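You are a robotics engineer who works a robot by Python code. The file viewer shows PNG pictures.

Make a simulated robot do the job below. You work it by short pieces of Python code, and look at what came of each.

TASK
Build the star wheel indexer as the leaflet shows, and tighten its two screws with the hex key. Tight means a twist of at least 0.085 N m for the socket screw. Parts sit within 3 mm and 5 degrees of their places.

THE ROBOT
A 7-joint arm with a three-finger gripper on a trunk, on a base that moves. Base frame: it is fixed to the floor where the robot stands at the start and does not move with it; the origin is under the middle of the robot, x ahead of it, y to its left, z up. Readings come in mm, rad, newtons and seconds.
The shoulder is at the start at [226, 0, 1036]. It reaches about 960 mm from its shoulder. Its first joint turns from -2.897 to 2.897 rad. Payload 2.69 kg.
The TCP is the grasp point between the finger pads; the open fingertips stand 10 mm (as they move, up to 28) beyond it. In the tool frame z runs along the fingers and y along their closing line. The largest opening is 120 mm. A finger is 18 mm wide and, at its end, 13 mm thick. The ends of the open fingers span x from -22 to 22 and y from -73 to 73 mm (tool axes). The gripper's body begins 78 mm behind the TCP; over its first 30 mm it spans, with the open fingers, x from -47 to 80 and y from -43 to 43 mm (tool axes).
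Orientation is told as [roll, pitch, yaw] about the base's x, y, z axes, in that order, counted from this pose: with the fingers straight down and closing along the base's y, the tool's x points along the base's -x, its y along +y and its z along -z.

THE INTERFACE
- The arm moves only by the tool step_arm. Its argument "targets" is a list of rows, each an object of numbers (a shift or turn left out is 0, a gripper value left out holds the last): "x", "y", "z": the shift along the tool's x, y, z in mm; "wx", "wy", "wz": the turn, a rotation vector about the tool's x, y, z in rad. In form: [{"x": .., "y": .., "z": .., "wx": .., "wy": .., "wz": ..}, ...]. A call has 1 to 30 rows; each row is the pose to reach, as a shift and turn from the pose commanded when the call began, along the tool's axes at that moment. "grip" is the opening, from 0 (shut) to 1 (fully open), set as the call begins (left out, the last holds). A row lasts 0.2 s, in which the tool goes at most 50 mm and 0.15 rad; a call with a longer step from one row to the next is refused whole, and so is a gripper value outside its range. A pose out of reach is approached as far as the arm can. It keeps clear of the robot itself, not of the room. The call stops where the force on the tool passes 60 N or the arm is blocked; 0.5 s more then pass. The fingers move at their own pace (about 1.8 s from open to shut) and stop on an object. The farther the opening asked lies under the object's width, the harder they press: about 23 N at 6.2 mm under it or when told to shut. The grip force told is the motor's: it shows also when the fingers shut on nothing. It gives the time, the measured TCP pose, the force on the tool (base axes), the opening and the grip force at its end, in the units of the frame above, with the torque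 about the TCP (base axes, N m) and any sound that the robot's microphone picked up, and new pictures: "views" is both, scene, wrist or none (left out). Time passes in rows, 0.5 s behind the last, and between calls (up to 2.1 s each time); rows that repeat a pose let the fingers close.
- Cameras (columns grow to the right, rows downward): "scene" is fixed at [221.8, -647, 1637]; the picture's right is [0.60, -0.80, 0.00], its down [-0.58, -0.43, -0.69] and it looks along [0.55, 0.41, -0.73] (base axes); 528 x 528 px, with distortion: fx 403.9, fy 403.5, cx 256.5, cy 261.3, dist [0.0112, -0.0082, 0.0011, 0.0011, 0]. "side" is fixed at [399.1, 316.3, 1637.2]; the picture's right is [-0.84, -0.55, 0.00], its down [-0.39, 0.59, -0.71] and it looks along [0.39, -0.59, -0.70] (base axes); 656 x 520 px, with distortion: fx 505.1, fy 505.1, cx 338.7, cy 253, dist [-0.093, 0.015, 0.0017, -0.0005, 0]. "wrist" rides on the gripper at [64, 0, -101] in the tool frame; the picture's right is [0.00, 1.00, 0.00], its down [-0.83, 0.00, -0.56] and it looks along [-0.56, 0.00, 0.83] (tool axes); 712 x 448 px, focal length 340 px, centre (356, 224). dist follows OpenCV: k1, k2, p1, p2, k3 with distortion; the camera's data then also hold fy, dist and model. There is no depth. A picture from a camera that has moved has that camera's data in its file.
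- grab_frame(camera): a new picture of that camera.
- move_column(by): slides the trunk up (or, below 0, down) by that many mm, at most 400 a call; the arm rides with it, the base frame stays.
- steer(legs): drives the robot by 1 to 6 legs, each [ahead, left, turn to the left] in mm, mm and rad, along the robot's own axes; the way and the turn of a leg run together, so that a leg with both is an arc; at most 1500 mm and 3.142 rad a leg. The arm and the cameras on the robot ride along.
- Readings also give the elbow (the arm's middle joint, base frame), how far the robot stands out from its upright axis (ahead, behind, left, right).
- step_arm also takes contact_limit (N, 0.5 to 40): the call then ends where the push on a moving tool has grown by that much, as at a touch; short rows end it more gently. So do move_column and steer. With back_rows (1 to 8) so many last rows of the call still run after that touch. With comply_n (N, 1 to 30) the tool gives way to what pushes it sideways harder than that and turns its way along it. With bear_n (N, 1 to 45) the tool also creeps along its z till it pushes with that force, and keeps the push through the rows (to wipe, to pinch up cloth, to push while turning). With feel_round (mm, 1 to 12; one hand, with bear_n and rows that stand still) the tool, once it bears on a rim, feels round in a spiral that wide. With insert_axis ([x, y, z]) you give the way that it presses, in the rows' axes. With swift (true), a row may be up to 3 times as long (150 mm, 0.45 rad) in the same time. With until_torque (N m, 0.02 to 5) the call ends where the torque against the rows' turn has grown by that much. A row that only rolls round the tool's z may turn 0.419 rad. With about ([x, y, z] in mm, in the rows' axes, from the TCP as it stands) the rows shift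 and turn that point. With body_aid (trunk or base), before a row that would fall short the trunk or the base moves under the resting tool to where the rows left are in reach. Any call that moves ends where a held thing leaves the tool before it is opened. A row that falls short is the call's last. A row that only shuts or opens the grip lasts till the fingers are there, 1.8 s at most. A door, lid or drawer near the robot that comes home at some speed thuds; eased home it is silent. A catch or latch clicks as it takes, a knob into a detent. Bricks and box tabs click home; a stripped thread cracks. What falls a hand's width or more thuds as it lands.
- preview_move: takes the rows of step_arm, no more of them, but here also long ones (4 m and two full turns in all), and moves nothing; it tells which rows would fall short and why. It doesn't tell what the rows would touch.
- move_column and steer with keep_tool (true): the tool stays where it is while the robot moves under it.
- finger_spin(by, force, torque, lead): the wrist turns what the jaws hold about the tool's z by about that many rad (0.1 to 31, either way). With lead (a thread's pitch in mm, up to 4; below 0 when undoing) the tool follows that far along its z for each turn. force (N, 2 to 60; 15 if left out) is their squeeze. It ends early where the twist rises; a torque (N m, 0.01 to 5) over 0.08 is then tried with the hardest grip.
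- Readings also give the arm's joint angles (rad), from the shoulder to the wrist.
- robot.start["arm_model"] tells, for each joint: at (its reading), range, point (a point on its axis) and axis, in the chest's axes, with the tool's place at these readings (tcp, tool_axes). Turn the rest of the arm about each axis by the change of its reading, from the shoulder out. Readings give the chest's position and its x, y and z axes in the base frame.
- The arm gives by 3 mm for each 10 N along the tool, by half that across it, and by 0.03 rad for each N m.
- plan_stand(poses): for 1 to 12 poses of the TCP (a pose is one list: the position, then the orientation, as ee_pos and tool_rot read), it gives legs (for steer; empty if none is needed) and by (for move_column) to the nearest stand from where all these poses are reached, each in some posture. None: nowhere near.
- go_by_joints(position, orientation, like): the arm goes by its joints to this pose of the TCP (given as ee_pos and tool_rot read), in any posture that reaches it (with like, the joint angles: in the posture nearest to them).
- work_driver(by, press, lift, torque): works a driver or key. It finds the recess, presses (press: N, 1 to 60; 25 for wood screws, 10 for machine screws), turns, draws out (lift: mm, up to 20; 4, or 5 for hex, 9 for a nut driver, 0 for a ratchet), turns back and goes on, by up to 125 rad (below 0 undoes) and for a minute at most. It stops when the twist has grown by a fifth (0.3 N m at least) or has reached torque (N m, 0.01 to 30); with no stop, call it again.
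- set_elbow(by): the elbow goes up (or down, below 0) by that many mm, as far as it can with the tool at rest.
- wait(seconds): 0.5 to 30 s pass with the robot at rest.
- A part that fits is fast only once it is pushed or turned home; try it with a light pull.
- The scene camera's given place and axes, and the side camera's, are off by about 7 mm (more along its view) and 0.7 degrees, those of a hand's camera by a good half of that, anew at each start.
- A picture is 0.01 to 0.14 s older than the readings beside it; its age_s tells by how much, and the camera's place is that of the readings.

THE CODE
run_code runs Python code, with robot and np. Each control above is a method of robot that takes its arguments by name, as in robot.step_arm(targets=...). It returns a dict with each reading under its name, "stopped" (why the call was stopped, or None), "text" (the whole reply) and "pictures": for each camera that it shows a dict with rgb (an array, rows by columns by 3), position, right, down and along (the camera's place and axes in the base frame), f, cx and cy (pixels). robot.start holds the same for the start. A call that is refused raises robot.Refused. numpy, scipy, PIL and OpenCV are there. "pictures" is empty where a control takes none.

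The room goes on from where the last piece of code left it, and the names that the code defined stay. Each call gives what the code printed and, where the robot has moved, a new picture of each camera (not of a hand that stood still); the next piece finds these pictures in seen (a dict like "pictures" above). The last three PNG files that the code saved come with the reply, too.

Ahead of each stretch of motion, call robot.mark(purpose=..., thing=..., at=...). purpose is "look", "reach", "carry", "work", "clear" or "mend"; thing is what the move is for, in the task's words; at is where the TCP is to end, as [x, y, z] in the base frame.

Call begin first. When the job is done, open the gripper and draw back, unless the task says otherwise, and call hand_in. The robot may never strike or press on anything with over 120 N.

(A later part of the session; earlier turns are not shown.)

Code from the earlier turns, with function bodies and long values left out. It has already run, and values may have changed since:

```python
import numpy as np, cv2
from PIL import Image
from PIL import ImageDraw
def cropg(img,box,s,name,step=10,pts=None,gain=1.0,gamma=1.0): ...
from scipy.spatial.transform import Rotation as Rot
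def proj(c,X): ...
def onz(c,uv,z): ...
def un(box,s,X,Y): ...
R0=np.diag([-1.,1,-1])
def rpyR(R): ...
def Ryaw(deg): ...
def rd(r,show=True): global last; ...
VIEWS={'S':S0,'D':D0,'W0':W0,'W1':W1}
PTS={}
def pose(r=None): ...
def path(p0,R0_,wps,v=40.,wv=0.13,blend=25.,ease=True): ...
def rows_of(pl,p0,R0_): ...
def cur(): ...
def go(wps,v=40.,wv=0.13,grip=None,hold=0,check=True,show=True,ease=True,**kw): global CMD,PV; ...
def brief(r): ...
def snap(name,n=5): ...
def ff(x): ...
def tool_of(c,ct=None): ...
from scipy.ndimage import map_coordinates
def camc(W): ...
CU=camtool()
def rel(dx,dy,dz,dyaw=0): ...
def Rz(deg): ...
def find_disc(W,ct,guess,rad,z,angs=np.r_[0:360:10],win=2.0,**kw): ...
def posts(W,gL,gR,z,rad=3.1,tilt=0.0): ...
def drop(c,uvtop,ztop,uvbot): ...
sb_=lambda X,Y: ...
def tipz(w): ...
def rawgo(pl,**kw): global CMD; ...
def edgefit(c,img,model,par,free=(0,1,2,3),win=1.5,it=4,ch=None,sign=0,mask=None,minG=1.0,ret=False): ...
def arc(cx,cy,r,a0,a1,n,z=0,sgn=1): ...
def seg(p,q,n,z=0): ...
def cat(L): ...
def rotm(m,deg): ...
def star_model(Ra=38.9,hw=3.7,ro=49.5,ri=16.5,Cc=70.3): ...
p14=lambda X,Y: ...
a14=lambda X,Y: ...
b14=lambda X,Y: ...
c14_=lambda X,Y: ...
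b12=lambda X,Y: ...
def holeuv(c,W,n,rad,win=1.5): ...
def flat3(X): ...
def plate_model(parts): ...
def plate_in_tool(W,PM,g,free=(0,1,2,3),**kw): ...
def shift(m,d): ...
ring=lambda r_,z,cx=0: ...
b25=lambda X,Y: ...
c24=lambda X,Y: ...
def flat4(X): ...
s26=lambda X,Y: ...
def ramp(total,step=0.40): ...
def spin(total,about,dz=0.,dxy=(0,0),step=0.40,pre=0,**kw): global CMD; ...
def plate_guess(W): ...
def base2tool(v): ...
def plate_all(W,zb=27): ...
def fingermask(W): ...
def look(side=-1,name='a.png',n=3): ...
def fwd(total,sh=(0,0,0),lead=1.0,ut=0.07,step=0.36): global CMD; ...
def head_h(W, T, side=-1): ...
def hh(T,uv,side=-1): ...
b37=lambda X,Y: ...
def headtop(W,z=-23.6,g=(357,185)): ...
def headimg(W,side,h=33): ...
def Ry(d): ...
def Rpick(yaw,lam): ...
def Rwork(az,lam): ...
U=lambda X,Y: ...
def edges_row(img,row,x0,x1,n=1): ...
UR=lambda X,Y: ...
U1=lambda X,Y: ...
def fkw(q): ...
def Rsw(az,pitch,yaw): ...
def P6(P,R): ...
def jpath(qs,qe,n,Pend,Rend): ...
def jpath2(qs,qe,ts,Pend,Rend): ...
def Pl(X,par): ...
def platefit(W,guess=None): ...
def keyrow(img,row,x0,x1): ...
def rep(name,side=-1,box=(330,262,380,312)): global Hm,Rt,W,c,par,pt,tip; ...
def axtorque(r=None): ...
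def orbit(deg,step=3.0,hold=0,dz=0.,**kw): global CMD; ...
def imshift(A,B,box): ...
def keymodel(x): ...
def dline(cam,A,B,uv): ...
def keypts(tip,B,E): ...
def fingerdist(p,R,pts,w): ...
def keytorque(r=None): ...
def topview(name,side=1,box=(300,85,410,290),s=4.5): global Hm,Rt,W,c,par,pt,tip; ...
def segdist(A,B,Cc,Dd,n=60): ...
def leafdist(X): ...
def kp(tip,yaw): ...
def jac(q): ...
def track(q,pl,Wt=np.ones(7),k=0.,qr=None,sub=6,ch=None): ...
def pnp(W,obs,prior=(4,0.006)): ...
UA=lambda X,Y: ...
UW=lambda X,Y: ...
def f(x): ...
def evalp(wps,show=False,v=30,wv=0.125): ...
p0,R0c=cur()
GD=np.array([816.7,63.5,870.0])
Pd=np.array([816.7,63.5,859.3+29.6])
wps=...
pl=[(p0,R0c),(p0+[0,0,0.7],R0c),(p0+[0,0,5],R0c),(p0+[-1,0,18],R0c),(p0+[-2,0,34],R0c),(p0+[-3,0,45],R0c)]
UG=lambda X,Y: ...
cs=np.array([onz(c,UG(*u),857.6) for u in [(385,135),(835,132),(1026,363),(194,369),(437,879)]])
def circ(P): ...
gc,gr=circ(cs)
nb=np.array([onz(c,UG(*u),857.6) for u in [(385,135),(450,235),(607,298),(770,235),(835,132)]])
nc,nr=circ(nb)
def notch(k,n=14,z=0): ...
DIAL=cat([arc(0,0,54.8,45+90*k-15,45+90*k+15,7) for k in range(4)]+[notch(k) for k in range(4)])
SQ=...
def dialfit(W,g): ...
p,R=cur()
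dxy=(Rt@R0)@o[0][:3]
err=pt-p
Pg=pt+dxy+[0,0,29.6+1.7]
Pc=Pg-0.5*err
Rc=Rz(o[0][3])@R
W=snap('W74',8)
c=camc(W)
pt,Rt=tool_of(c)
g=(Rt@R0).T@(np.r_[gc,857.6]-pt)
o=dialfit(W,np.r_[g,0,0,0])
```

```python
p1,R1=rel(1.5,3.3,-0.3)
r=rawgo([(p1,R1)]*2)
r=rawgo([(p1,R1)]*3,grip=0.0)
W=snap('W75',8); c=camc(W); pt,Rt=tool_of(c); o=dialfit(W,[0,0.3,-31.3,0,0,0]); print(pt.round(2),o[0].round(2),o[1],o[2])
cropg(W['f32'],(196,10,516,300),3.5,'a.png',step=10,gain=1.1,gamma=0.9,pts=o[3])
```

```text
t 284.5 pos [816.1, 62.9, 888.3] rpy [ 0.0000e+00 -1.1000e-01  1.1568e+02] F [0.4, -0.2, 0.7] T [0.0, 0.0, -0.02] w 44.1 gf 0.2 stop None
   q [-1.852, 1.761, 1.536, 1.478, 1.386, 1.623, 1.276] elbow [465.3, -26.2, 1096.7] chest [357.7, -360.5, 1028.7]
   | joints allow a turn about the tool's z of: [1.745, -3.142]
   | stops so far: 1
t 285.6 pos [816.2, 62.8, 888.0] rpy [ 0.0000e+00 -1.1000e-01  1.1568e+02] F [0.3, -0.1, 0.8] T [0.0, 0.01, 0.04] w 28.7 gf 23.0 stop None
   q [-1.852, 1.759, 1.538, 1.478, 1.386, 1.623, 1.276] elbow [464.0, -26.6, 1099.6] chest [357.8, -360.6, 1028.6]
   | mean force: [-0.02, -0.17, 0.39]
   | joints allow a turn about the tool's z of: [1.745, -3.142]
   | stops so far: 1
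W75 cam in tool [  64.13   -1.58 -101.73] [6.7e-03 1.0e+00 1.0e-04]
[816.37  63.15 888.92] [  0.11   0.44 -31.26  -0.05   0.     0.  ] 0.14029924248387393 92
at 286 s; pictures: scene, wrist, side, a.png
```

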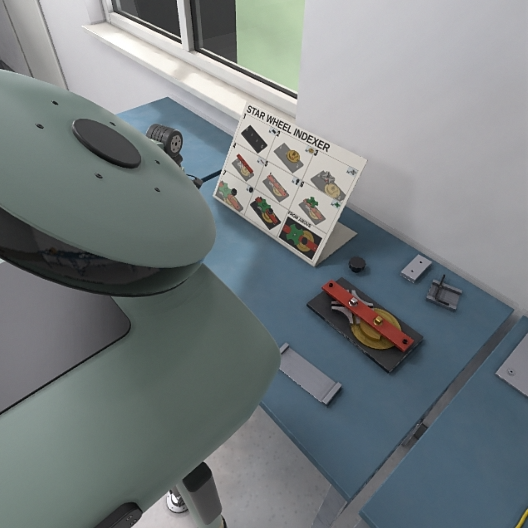

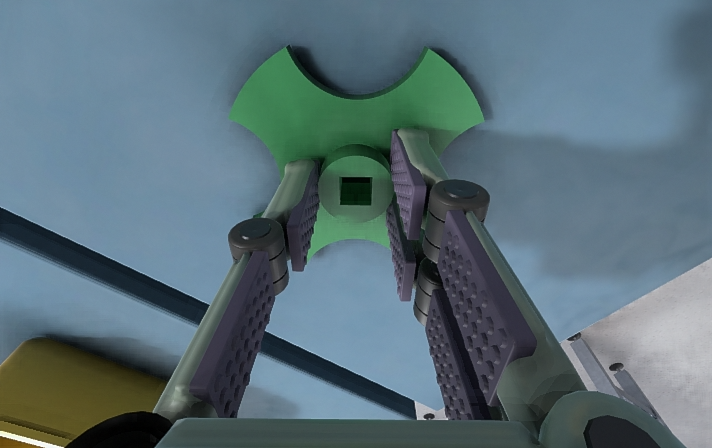

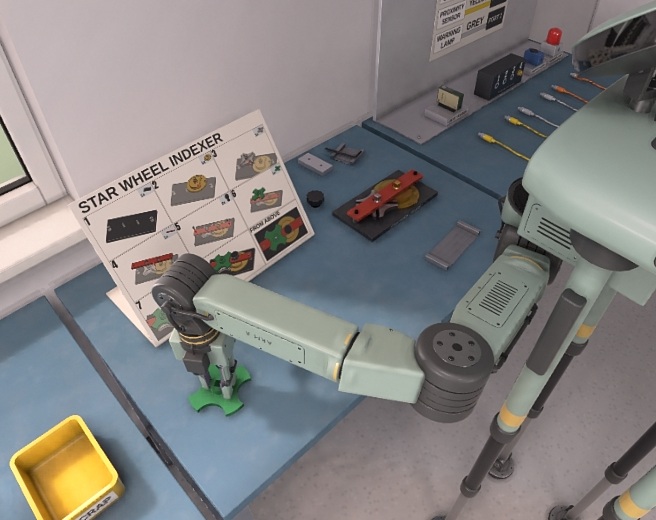

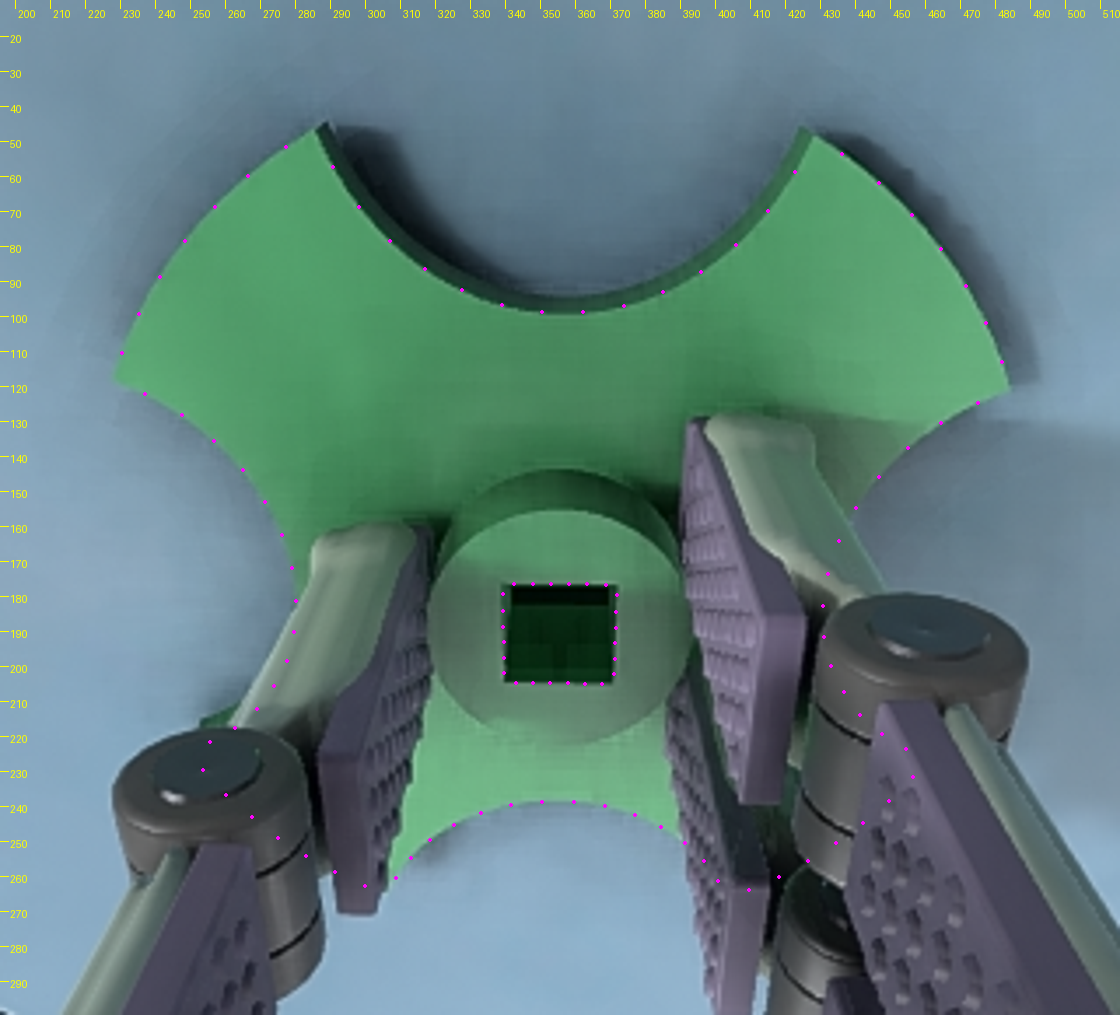

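```python
def plateortho(W,cx,h,half=14,s=24):
    c=camc(W); par=platefit(W)[0]; g=np.arange(-half,half,1/s); X,Y=np.meshgrid(g,-g)
    Rp=Rot.from_euler('zxy',np.radians(par[3:6])).as_matrix(); P=np.c_[X.ravel()+cx,Y.ravel(),np.full(X.size,h)]@Rp.T+par[:3]
    uv=proj(c,P).reshape(*X.shape,2).astype(np.float32); im=Image.fromarray(np.clip(cv2.remap(W['f32'],uv[...,0],uv[...,1],cv2.INTER_CUBIC)*1.2,0,255).astype(np.uint8))
    d=ImageDraw.Draw(im); a=(half-6)*s; b=(half+6)*s; d.rectangle([a,a,b,b],outline=(255,0,255)); return im
ims=[plateortho(VIEWS[n],cx,37.0,s=14) for n,cx in [('W55',-35.25),('W52',-35.25),('W66',-35.25),('W62',35.25),('W66',35.25),('W55',35.25)]]
im=Image.new('RGB',(392*3,392*2))
for i,a in enumerate(ims): im.paste(a,(392*(i%3),392*(i//3)))
im.save('a.png')
```

```text
at 286 s; pictures: a.png
```

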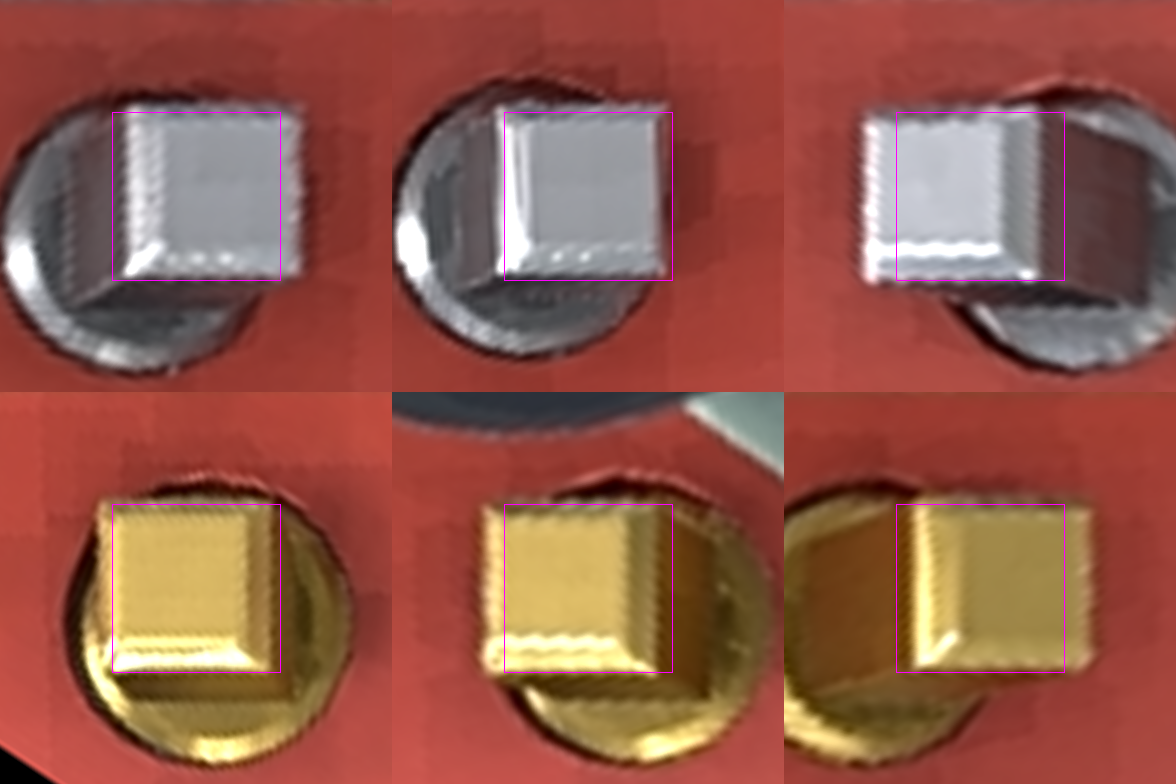

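```python
p0,R0c=pose(); off=cur()[0]-p0; p0c=cur()[0]; R0c=cur()[1]
STAR=np.array([827.6,-495.7]); yawD=77.85
wps=[(p0c+[0,-5,50],R0c),(np.array([808,-90,972.]),Ryaw(105)),(np.array([812,-370,972.]),Ryaw(84)),(np.r_[STAR+[-1,12],962],Ryaw(yawD)),(np.r_[STAR,950],Ryaw(yawD))]
pl=[(p0c+[0,0,1.5],R0c),(p0c+[0,0,5],R0c),(p0c+[0,0,11],R0c)]+path(p0c+[0,0,11],R0c,wps,36,0.12); pl.append(pl[-1]); print(len(pl))
o=track(last['joint angles'],pl,sub=3); E=np.array([e for _,e in o]); print(E[:,2].min(),E[:,2].max(),o[-1][0].round(2))
t=robot.preview_move(targets=rows_of(pl,p0c,R0c))['text']; print(t)
if t.startswith('every'):
    robot.mark(purpose='carry',thing='green dial',at=[827.6,-495.7,929.0])
    r=rawgo(pl)
    W=snap('W76',8); c=camc(W); pt,Rt=tool_of(c); od=dialfit(W,[0.1,0.4,-31.3,0,0,0]); print(pt.round(2),od[0].round(2),od[1],od[2])
    cropg(W['f32'],(0,0,712,448),2,'a.png',step=0,gain=1.2,gamma=0.9,pts=od[3])
```

```text
23
1099.0203224332035 1210.9456920793282 [-1.09  2.08  1.4   2.1   1.05  1.45  0.54]
every row is in reach
t 290.6 pos [829.0, -493.6, 947.4] rpy [ 0.17  0.11 77.41] F [-0.3, 0.0, -0.7] T [-0.02, -0.02, 0.0] w 28.7 gf 22.8 stop None
   q [-1.045, 1.897, 1.319, 2.1, 1.159, 1.613, 0.475] elbow [704.4, -154.6, 1155.6] chest [356.9, -360.6, 1030.0]
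   | joints allow a turn about the tool's z of: [2.618, -3.491]
   | stops so far: 1
W76 cam in tool [  65.63   -1.3  -101.67] [3.4e-03 1.0e+00 5.0e-04]
[ 829.06 -494.63  948.42] [  0.14   0.43 -31.3   -0.05   0.     0.  ] 0.15347055216830535 92
at 291 s; pictures: scene, wrist, side, a.png
```

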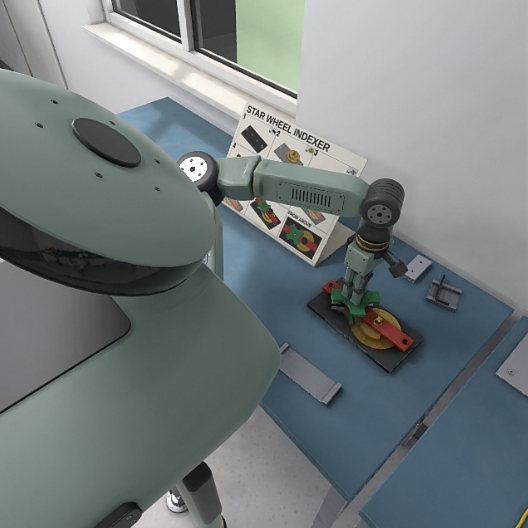

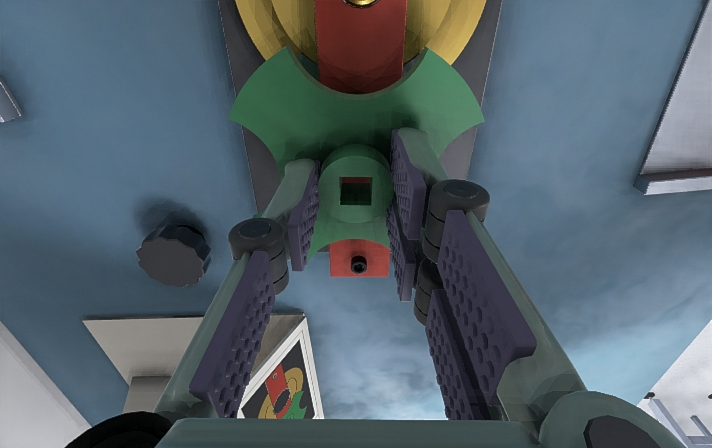

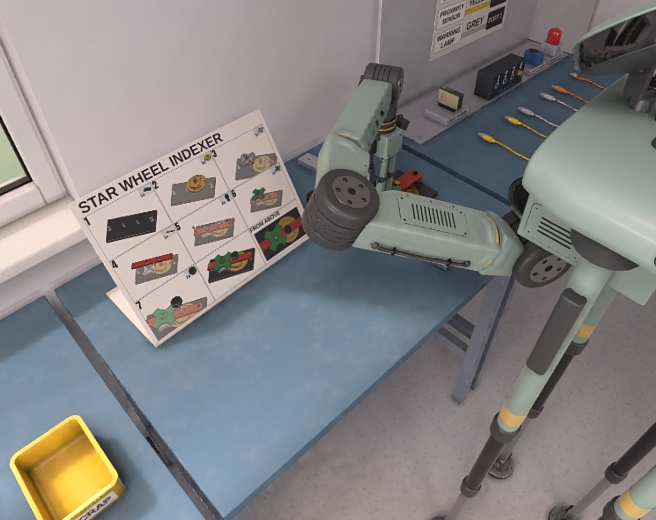

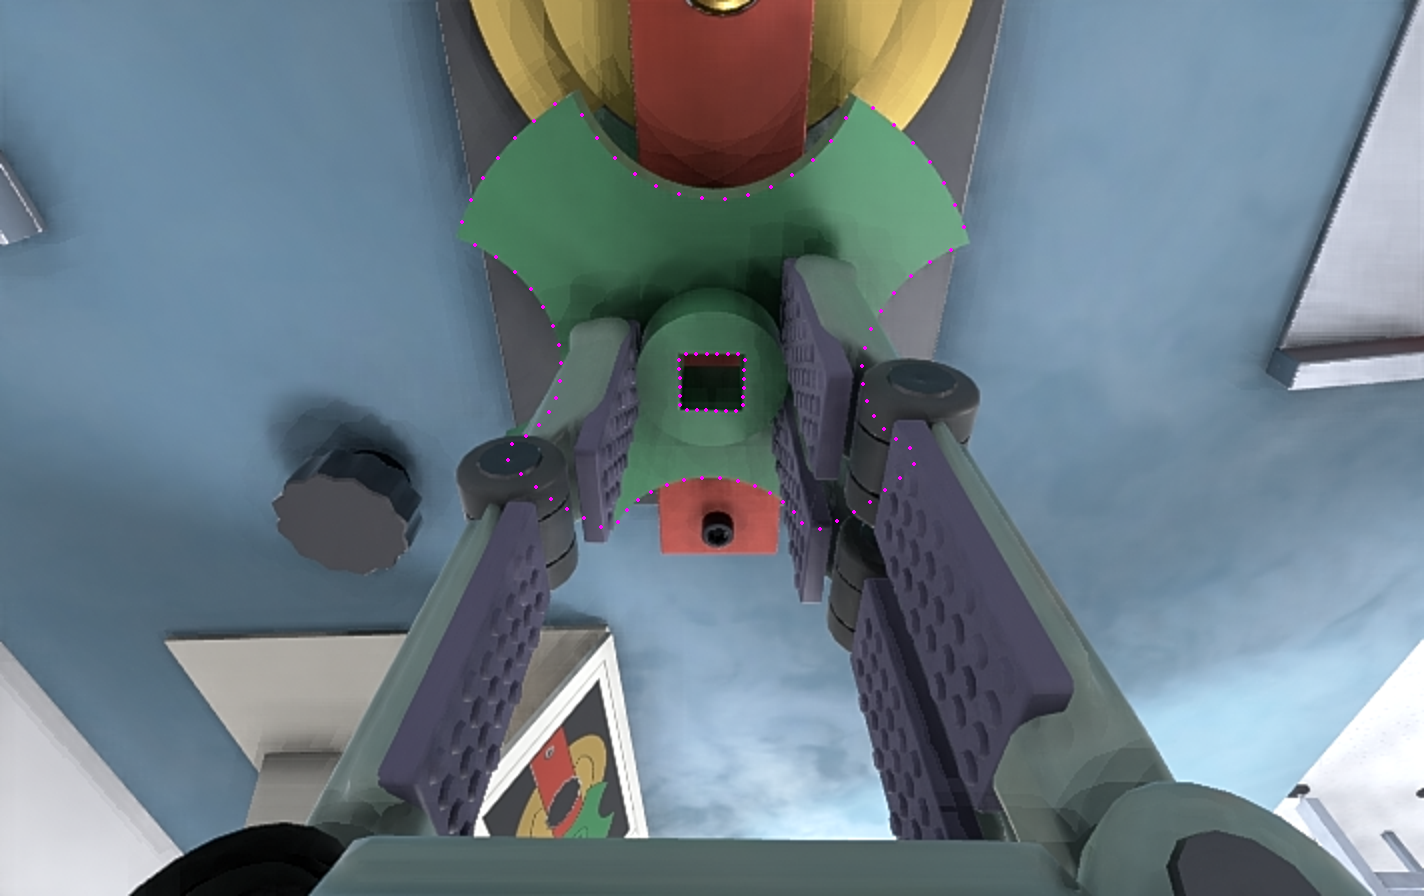

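```python
def meas_edges(W,par,model,win=1.5,mask=None):
    c=camc(W); Pm,Nm=model; Rp=Rot.from_euler('zxy',np.radians(par[3:6])).as_matrix(); t=np.linspace(-win,win,61); out=[]
    for P_,N_ in zip(Pm,Nm):
        X=(P_+t[:,None]*np.r_[N_,0])@Rp.T+par[:3]; uv=proj(c,X)
        if uv.min()<1 or uv[:,0].max()>710 or uv[:,1].max()>446 or (mask is not None and mask[int(uv[30,1]),int(uv[30,0])]): out.append(np.nan); continue
        v=map_coordinates(W['f32'][...,0]-W['f32'][...,1],[uv[:,1],uv[:,0]],order=1); g=np.abs(np.gradient(v)); w=np.clip(g-0.6*g.max(),0,None); out.append((w*t).sum()/w.sum())
    return np.array(out)
for n in ('W51','W52','W55','W57','W66','W65'):
    Wv=VIEWS[n]; pr=platefit(Wv)[0]; m=fingermask(Wv)
    e=[np.nanmedian(meas_edges(Wv,pr,md,mask=m)) for md in (seg((-117.6,14),(-117.6,-14),8,z=27),seg((117.6,-14),(117.6,14),8,z=27),arc(35.25,0,10.4,150,210,7,z=27),arc(35.25,0,10.4,-30,30,7,z=27),arc(-35.25,0,10.4,150,210,7,z=27),arc(-35.25,0,10.4,-30,30,7,z=27),seg((-100,-18.1),(100,-18.1),15,z=27),seg((100,18.1),(-100,18.1),15,z=27))]
    print(n,pr.round(1),np.round(e,2))
cropg(W['f32'],(300,0,420,60),8,'a.png',step=10,gain=1.6,gamma=0.9)
```

```text
W51 [ 819.2 -528.8  862.7 -102.2    0.     0. ] [ 0.09 -1.    0.99  1.25  0.51 -0.52 -0.01 -0.03]
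code150:10: RuntimeWarning: All-NaN slice encountered
  e=[np.nanmedian(meas_edges(Wv,pr,md,mask=m)) for md in (seg((-117.6,14),(-117.6,-14),8,z=27),seg((117.6,-14),(117.6,14),8,z=27),arc(35.25,0,10.4,150,210,7,z=27),arc(35.25,0,10.4,-30,30,7,z=27),arc(-35.25,0,10.4,150,210,7,z=27),arc(-35.25,0,10.4,-30,30,7,z=27),seg((-100,-18.1),(100,-18.1),15,z=27),seg((100,18.1),(-100,18.1),15,z=27))]
W52 [ 818.9 -530.3  864.4 -102.     0.     0. ] [ 0.11   nan  1.42  1.34  1.12 -1.02 -0.35 -0.03]
W55 [ 820.2 -527.9  862.2 -102.2    0.     0. ] [-0.12 -0.09  0.35  0.13 -0.07  1.28  0.19 -0.04]
W57 [ 818.9 -528.6  862.9 -102.2    0.     0. ] [ 0.05 -0.15  0.26 -0.31 -0.29  0.84  0.17  0.07]
W66 [ 820.9 -529.6  861.  -102.1    0.     0. ] [ 0.98 -0.98  1.34 -0.77  0.57 -0.72  0.29 -0.16]
W65 [ 820.8 -529.1  861.1 -102.     0.     0. ] [ 0.95 -1.28  1.35 -0.98  0.13 -0.87  0.4  -0.3 ]
at 291 s; pictures: a.png
```

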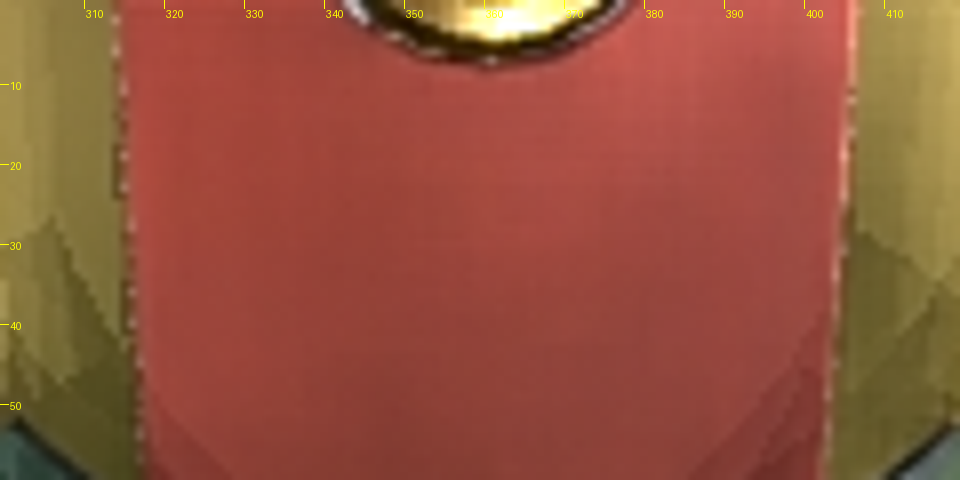

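```python
def starfit(W,od,show=True):
    m=fingermask(W); d=od[0]
    ol=np.concatenate([np.r_[notch(k,10)[0][::-1],arc(0,0,54.8,45+90*k-17,45+90*k+17,5)[0]] for k in range(4)])
    for dz in (0,-8):
        uv=proj(CU,ol*[1.02,1.02,1]+d[:3]+[0,0,dz]); cv2.fillPoly(m,[uv.round().astype(np.int32)],1)
    m=cv2.dilate(m,np.ones((5,5),np.uint8))
    mod=cat([seg((-117,64.6),(60,64.6),40),seg((60,-64.6),(-117,-64.6),40),seg((-116,-18.1),(40,-18.1),50,z=27),seg((40,18.1),(-116,18.1),50,z=27),seg((-117.5,15),(-117.5,-15),14,z=27),arc(35.25,0,10.8,150,210,14,z=27)])
    g=plate_guess(W)
    o=edgefit(CU,W['f32'],mod,g,free=(0,1,2,3),win=2.2,it=4,mask=m,minG=4)
    o=edgefit(CU,W['f32'],mod,o[0],free=(0,1,2,3),win=0.9,it=3,mask=m,minG=4)
    st=Pl((-35.25,0,39.5),o[0]); print('plate',o[0].round(2),round(o[1],2),o[2],'star top',st.round(2),'dial bottom',(d[:3]-[0,0,8]).round(2),'dyaw',((o[0][3]-d[3]+45)%90-45).round(2))
    cropg(W['f32'],(196,0,516,300),3.4,'a.png',step=0,gain=1.3,gamma=0.9,pts=[u for u in o[3] if 0<=u[1]<448 and not m[int(u[1]),int(u[0])]]+list(proj(CU,[Pl((-105.1,0,33),o[0])])))
    return st,(o[0][3]-d[3]+45)%90-45
st,dy=starfit(W,od)
```

```text
plate [-3.622e+01  1.760e+00 -8.581e+01 -1.793e+02 -7.000e-02 -1.300e-01] 0.26 74 star top [ -1.07   2.24 -46.23] dial bottom [  0.14   0.43 -39.3 ] dyaw 0.75
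at 291 s; pictures: a.png
```

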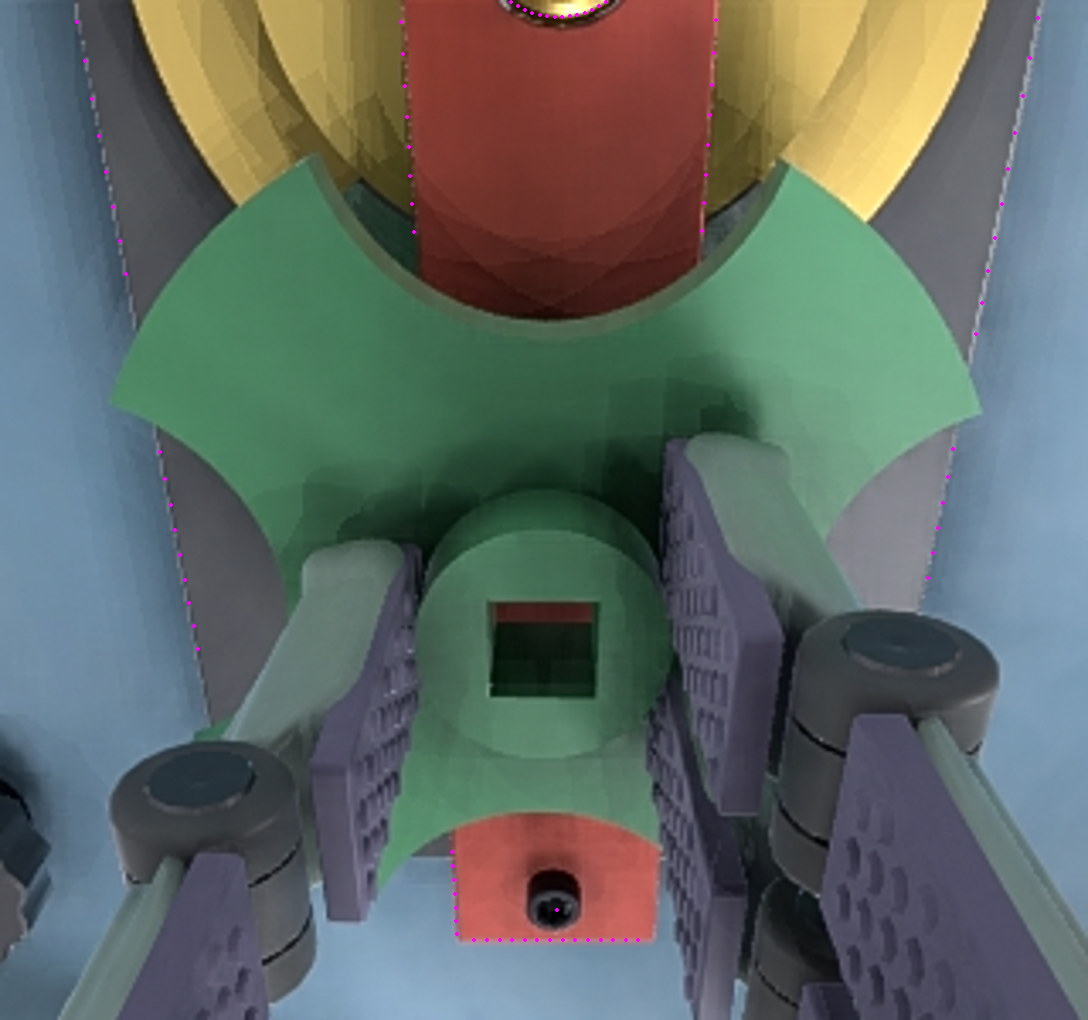

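```python
p1,R1=rel(-0.75,1.6,-4.0,0.7); p,R=cur()
r=rawgo([(p1+[0,0,2.5],R1),(p1+[0,0,1],R1),(p1,R1)])
W=snap('W77',8); od=dialfit(W,[0.1,0.4,-31.3,0,0,0]); st,dy=starfit(W,od)
```

```text
t 291.3 pos [826.3, -494.6, 945.1] rpy [ 0.23  0.11 78.15] F [-0.9, -0.4, -0.6] T [0.0, -0.01, 0.03] w 28.7 gf 22.4 stop None
   q [-1.045, 1.897, 1.325, 2.108, 1.161, 1.604, 0.454] elbow [706.2, -151.7, 1154.3] chest [356.9, -360.6, 1030.0]
   | joints allow a turn about the tool's z of: [2.618, -3.491]
   | stops so far: 1
W77 cam in tool [  65.21   -2.4  -101.28] [0.0027 1.     0.0011]
plate [-3.4930e+01  4.5000e-01 -8.3060e+01  1.8002e+02 -1.0000e-01 -1.7000e-01] 0.31 86 star top [  0.2    0.53 -43.45] dial bottom [  0.13   0.42 -39.25] dyaw 0.07
at 291 s; pictures: scene, wrist, side, a.png
```

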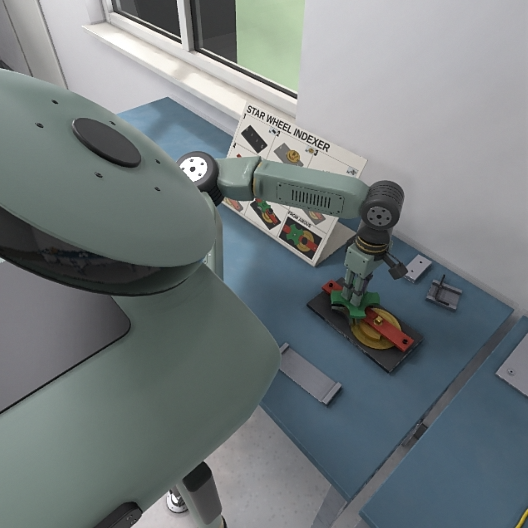

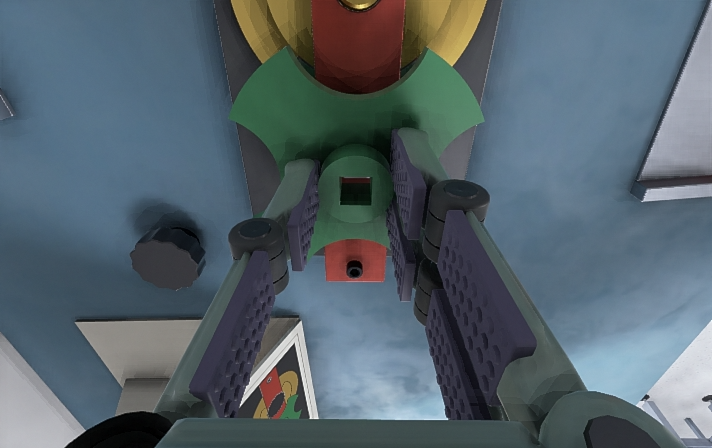

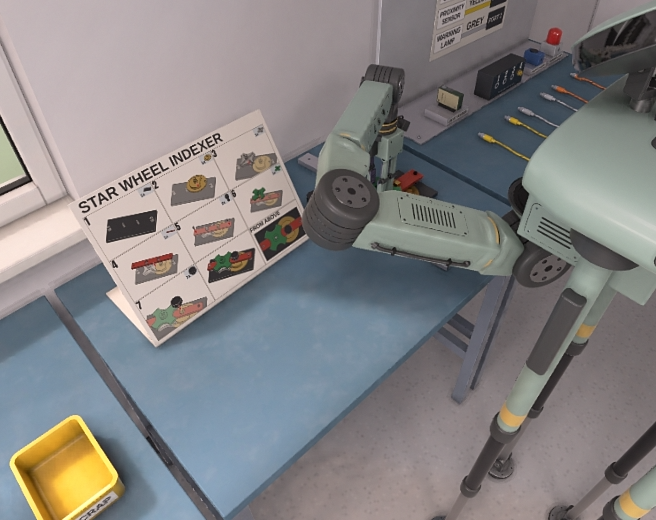

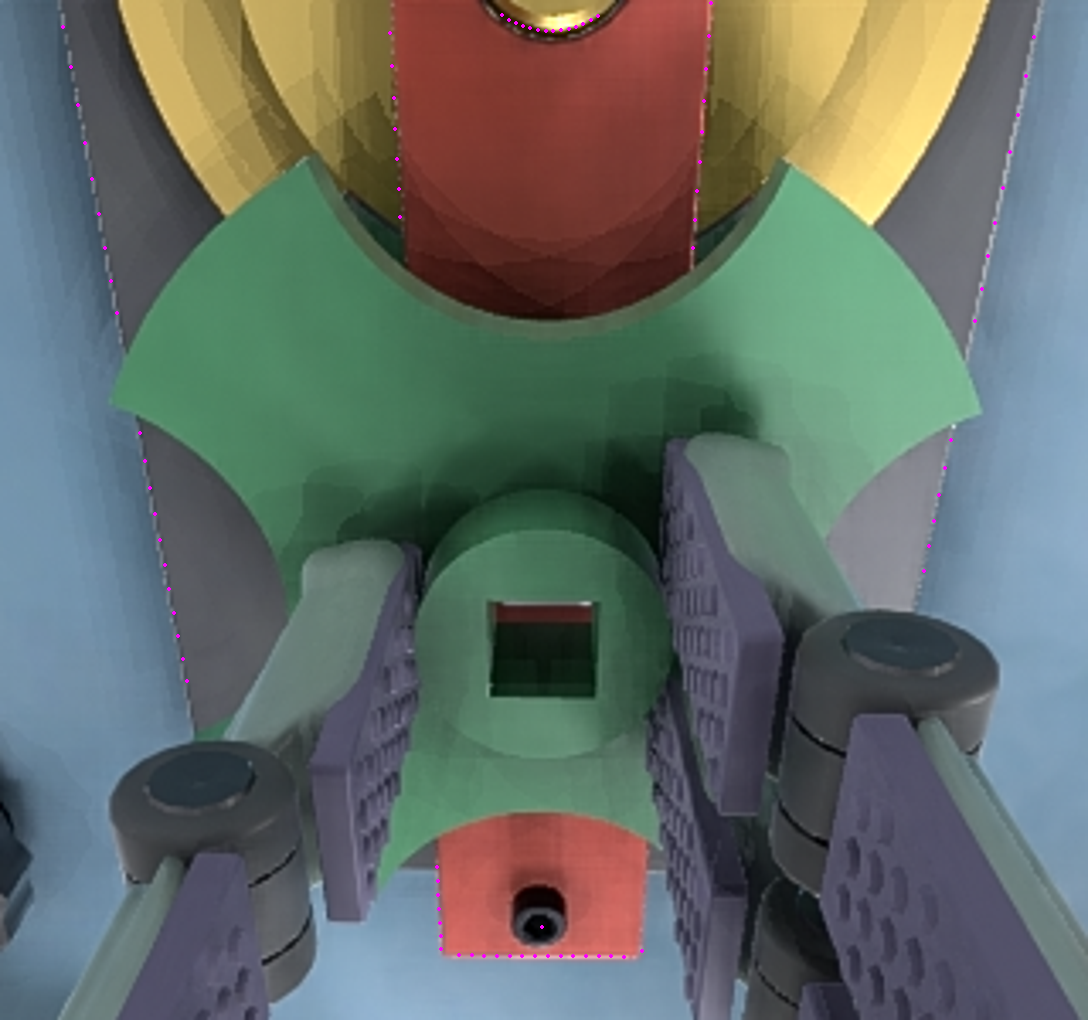

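```python
p,R=rel(0.3,0,0)
robot.mark(purpose='carry',thing='green dial',at=[float(a) for a in p-[0,0,17]])
zs=[1.5,3,4.5,6,8,10.5,13,15,16.5,18,19.5,21]
r=rawgo([(p-np.array([0,0,z]),R) for z in zs],contact_limit=7)
W=snap('W78',8); od=dialfit(W,[0.1,0.4,-31.3,0,0,0]); st,dy=starfit(W,od)
```

```text
t 294.3 pos [828.2, -495.1, 929.6] rpy [1.100e-01 6.000e-02 7.815e+01] F [-2.2, -2.4, 0.6] T [-0.06, 0.07, 0.02] w 28.7 gf 23.2 stop stopped in row 12: the force on the tool changed by as much as was asked; the commanded pose now lies on the row's line, as far along as the tool got
   q [-1.045, 1.881, 1.354, 2.128, 1.194, 1.583, 0.45] elbow [709.4, -152.8, 1146.6] chest [356.8, -360.6, 1030.0]
   | joints allow a turn about the tool's z of: [2.618, -3.491]
   | stops so far: 1
   | stopped in row 12: the force on the tool changed by as much as was asked; the commanded pose now lies on the row's line, as far along as the tool got
W78 cam in tool [ 6.3600e+01 -4.0000e-02 -1.0084e+02] [0.0021 1.     0.001 ]
plate [-3.5230e+01  9.0000e-01 -6.8030e+01  1.8004e+02  1.0000e-02 -1.1000e-01] 0.32 91 star top [ -0.06   0.92 -28.46] dial bottom [  0.12   0.42 -39.28] dyaw 0.11
at 294 s; pictures: scene, wrist, side, a.png
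```

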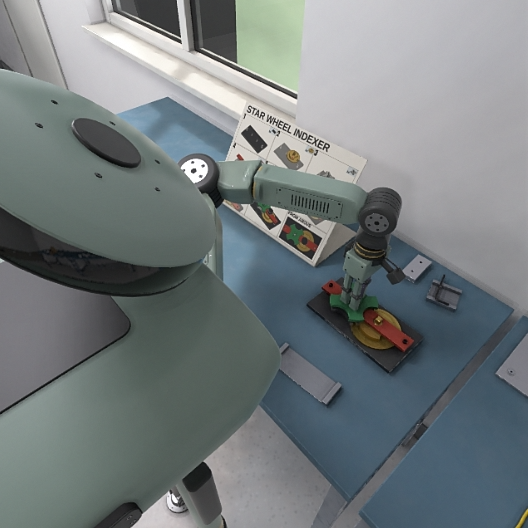

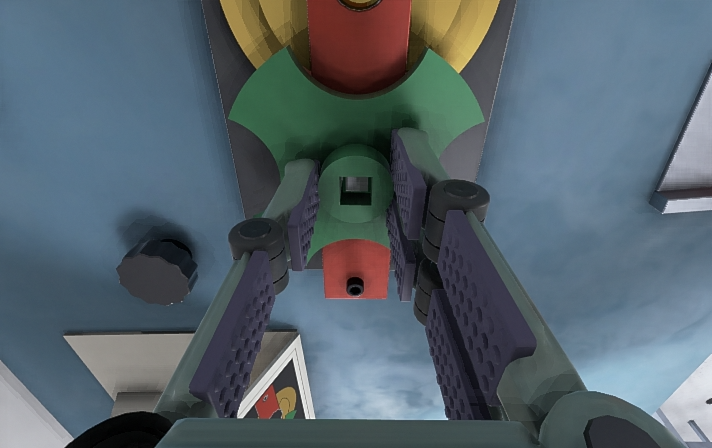

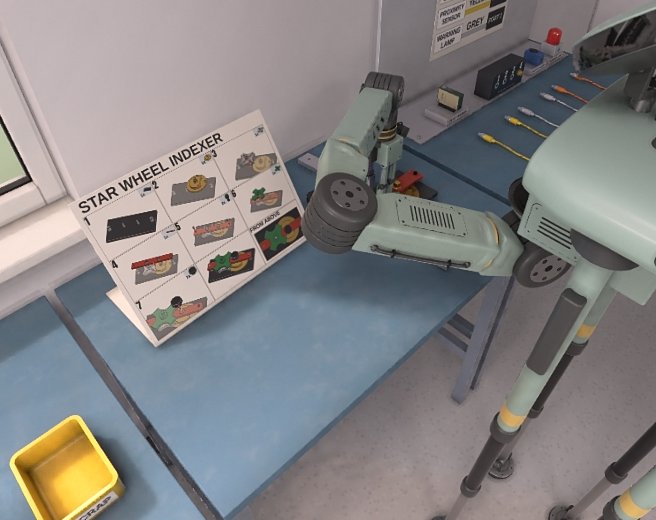

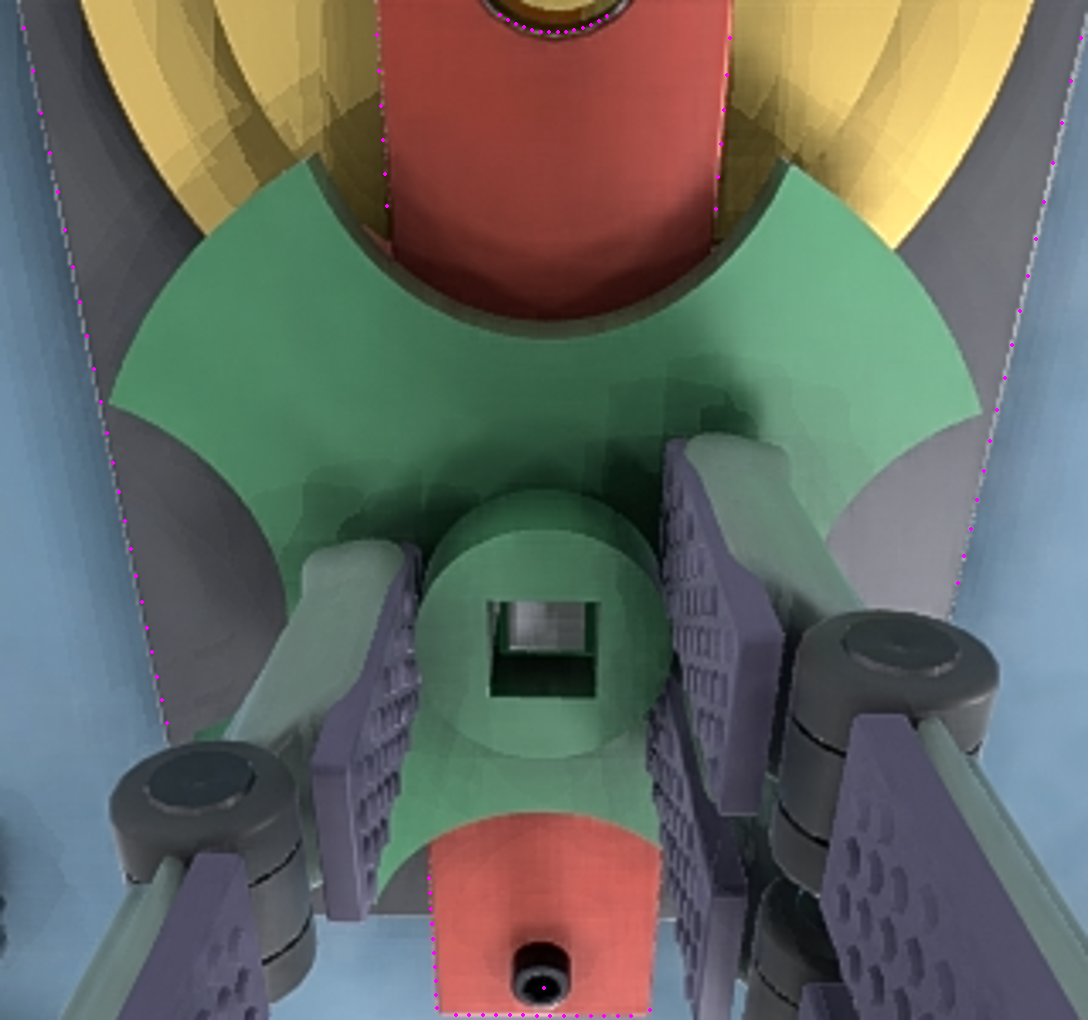

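```python
p,R=cur()
robot.mark(purpose='work',thing='green dial',at=[float(a) for a in p-[0,0,1]])
r=rd(robot.step_arm(targets=[dict(x=0.)]*5,bear_n=12),False); CMD=None; brief(r)
W=snap('W79',8); od=dialfit(W,[0.1,0.4,-31.3,0,0,0]); st,dy=starfit(W,od)
for n in ('W78','W79'): print(n,[round(float(VIEWS[n]['f32'][r_,350:362].mean()),0) for r_ in range(186,197)])
```

```text
t 295.4 pos [828.3, -495.0, 929.6] rpy [ 0.11  0.11 78.04] F [-4.4, -1.9, 9.3] T [-0.02, 0.15, 0.01] w 28.7 gf 22.8 stop None
   q [-1.045, 1.88, 1.356, 2.126, 1.194, 1.583, 0.452] elbow [709.8, -154.5, 1148.7] chest [356.6, -359.7, 1030.5]
   | mean force: [-4.03, -2.82, 9.7]
   | joints allow a turn about the tool's z of: [2.618, -3.491]
   | stops so far: 1
W79 cam in tool [  63.61   -0.15 -100.87] [3.8e-03 1.0e+00 8.0e-04]
plate [-35.18   0.96 -68.09 180.06   0.    -0.19] 0.32 91 star top [ -0.06   0.99 -28.48] dial bottom [  0.11   0.46 -39.26] dyaw 0.09
W78 [62.0, 59.0, 56.0, 55.0, 63.0, 39.0, 14.0, 2.0, 4.0, 5.0, 6.0]
W79 [64.0, 61.0, 58.0, 58.0, 65.0, 40.0, 15.0, 3.0, 5.0, 5.0, 6.0]
at 295 s; pictures: scene, wrist, side, a.png
```

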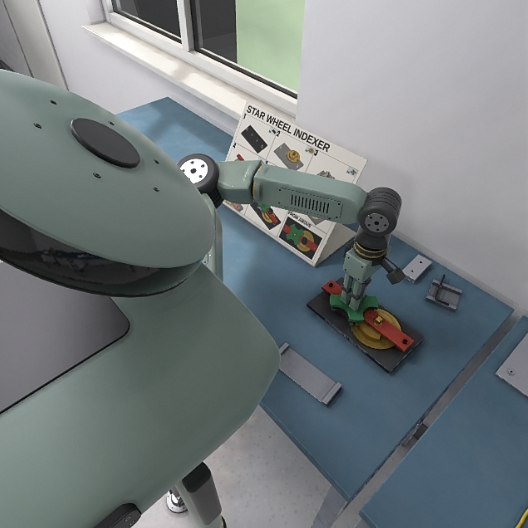

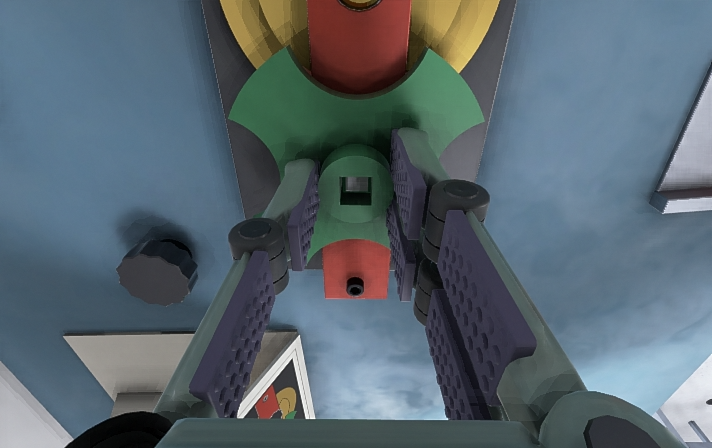

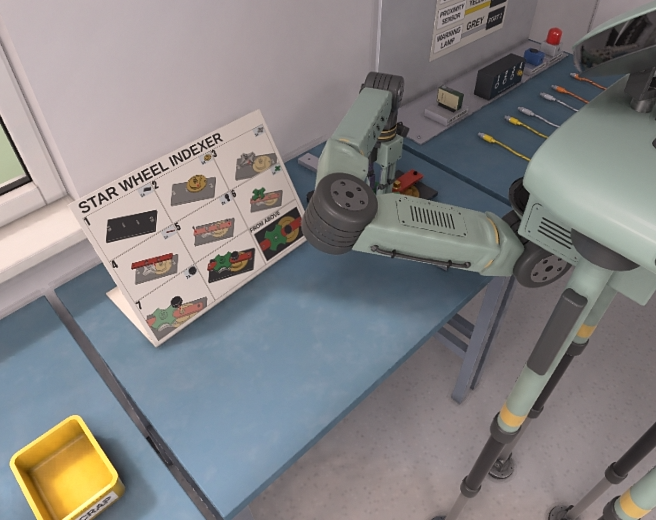

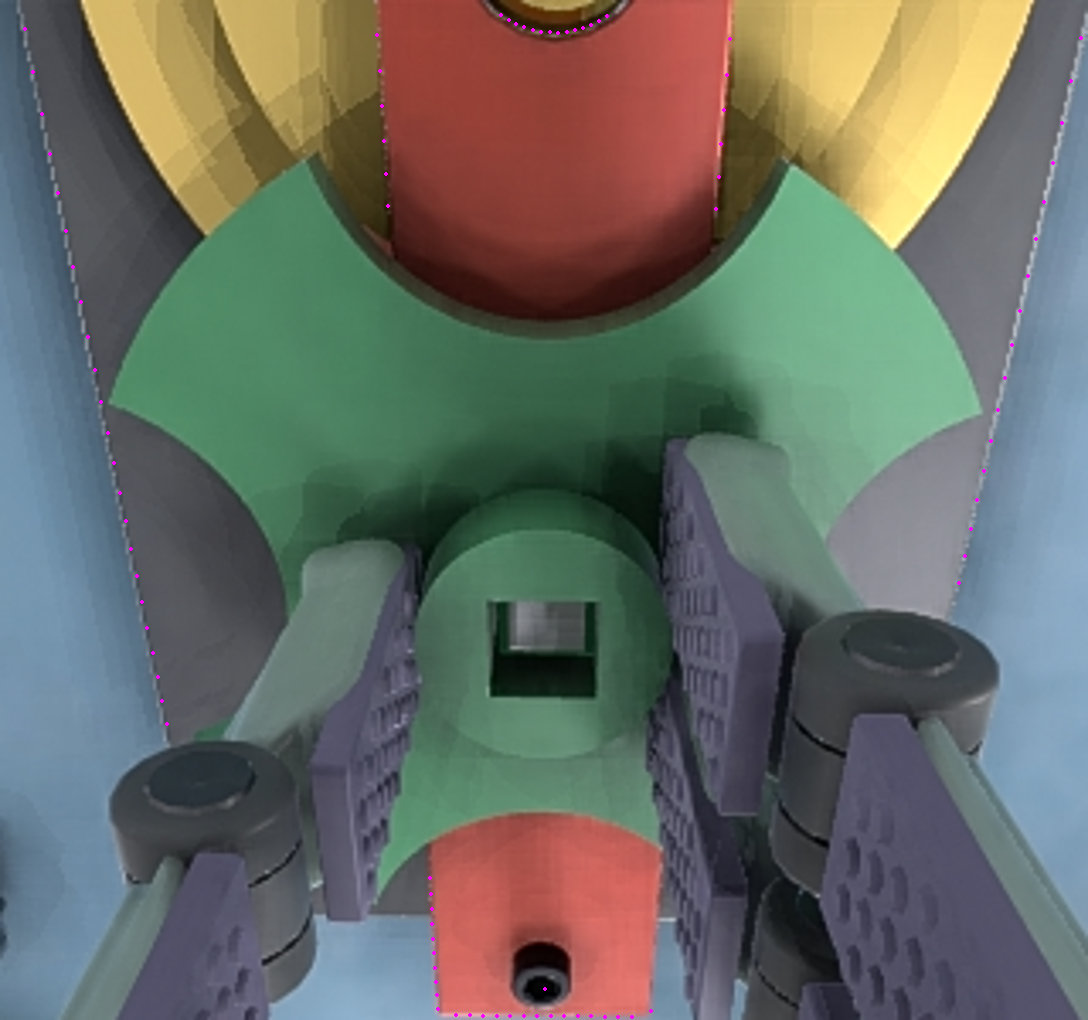

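```python
def worldortho(W,cen,half,s,gain=1.8):
    c=camc(W); g=np.arange(-half,half,1/s); Y,X=np.meshgrid(-g,-g)
    uv=proj(c,np.c_[X.ravel()+cen[0],Y.ravel()+cen[1],np.full(X.size,cen[2])]).reshape(*X.shape,2).astype(np.float32)
    return Image.fromarray(np.clip(cv2.remap(W['f32'],uv[...,0],uv[...,1],cv2.INTER_CUBIC)*gain,0,255).astype(np.uint8))
ims=[worldortho(VIEWS[n],(966,-440,875.6),32,7) for n in ('W79','W76','W58','W48','W46','W47')]
im=Image.new('RGB',(448*3,448*2))
for i,a in enumerate(ims): im.paste(a,(448*(i%3),448*(i//3)))
im.save('a.png')
cropg(VIEWS['W55']['f32'],(520,60,712,220),6,'b.png',step=0,gain=1.2)
```

```text
at 295 s; pictures: a.png, b.png
```

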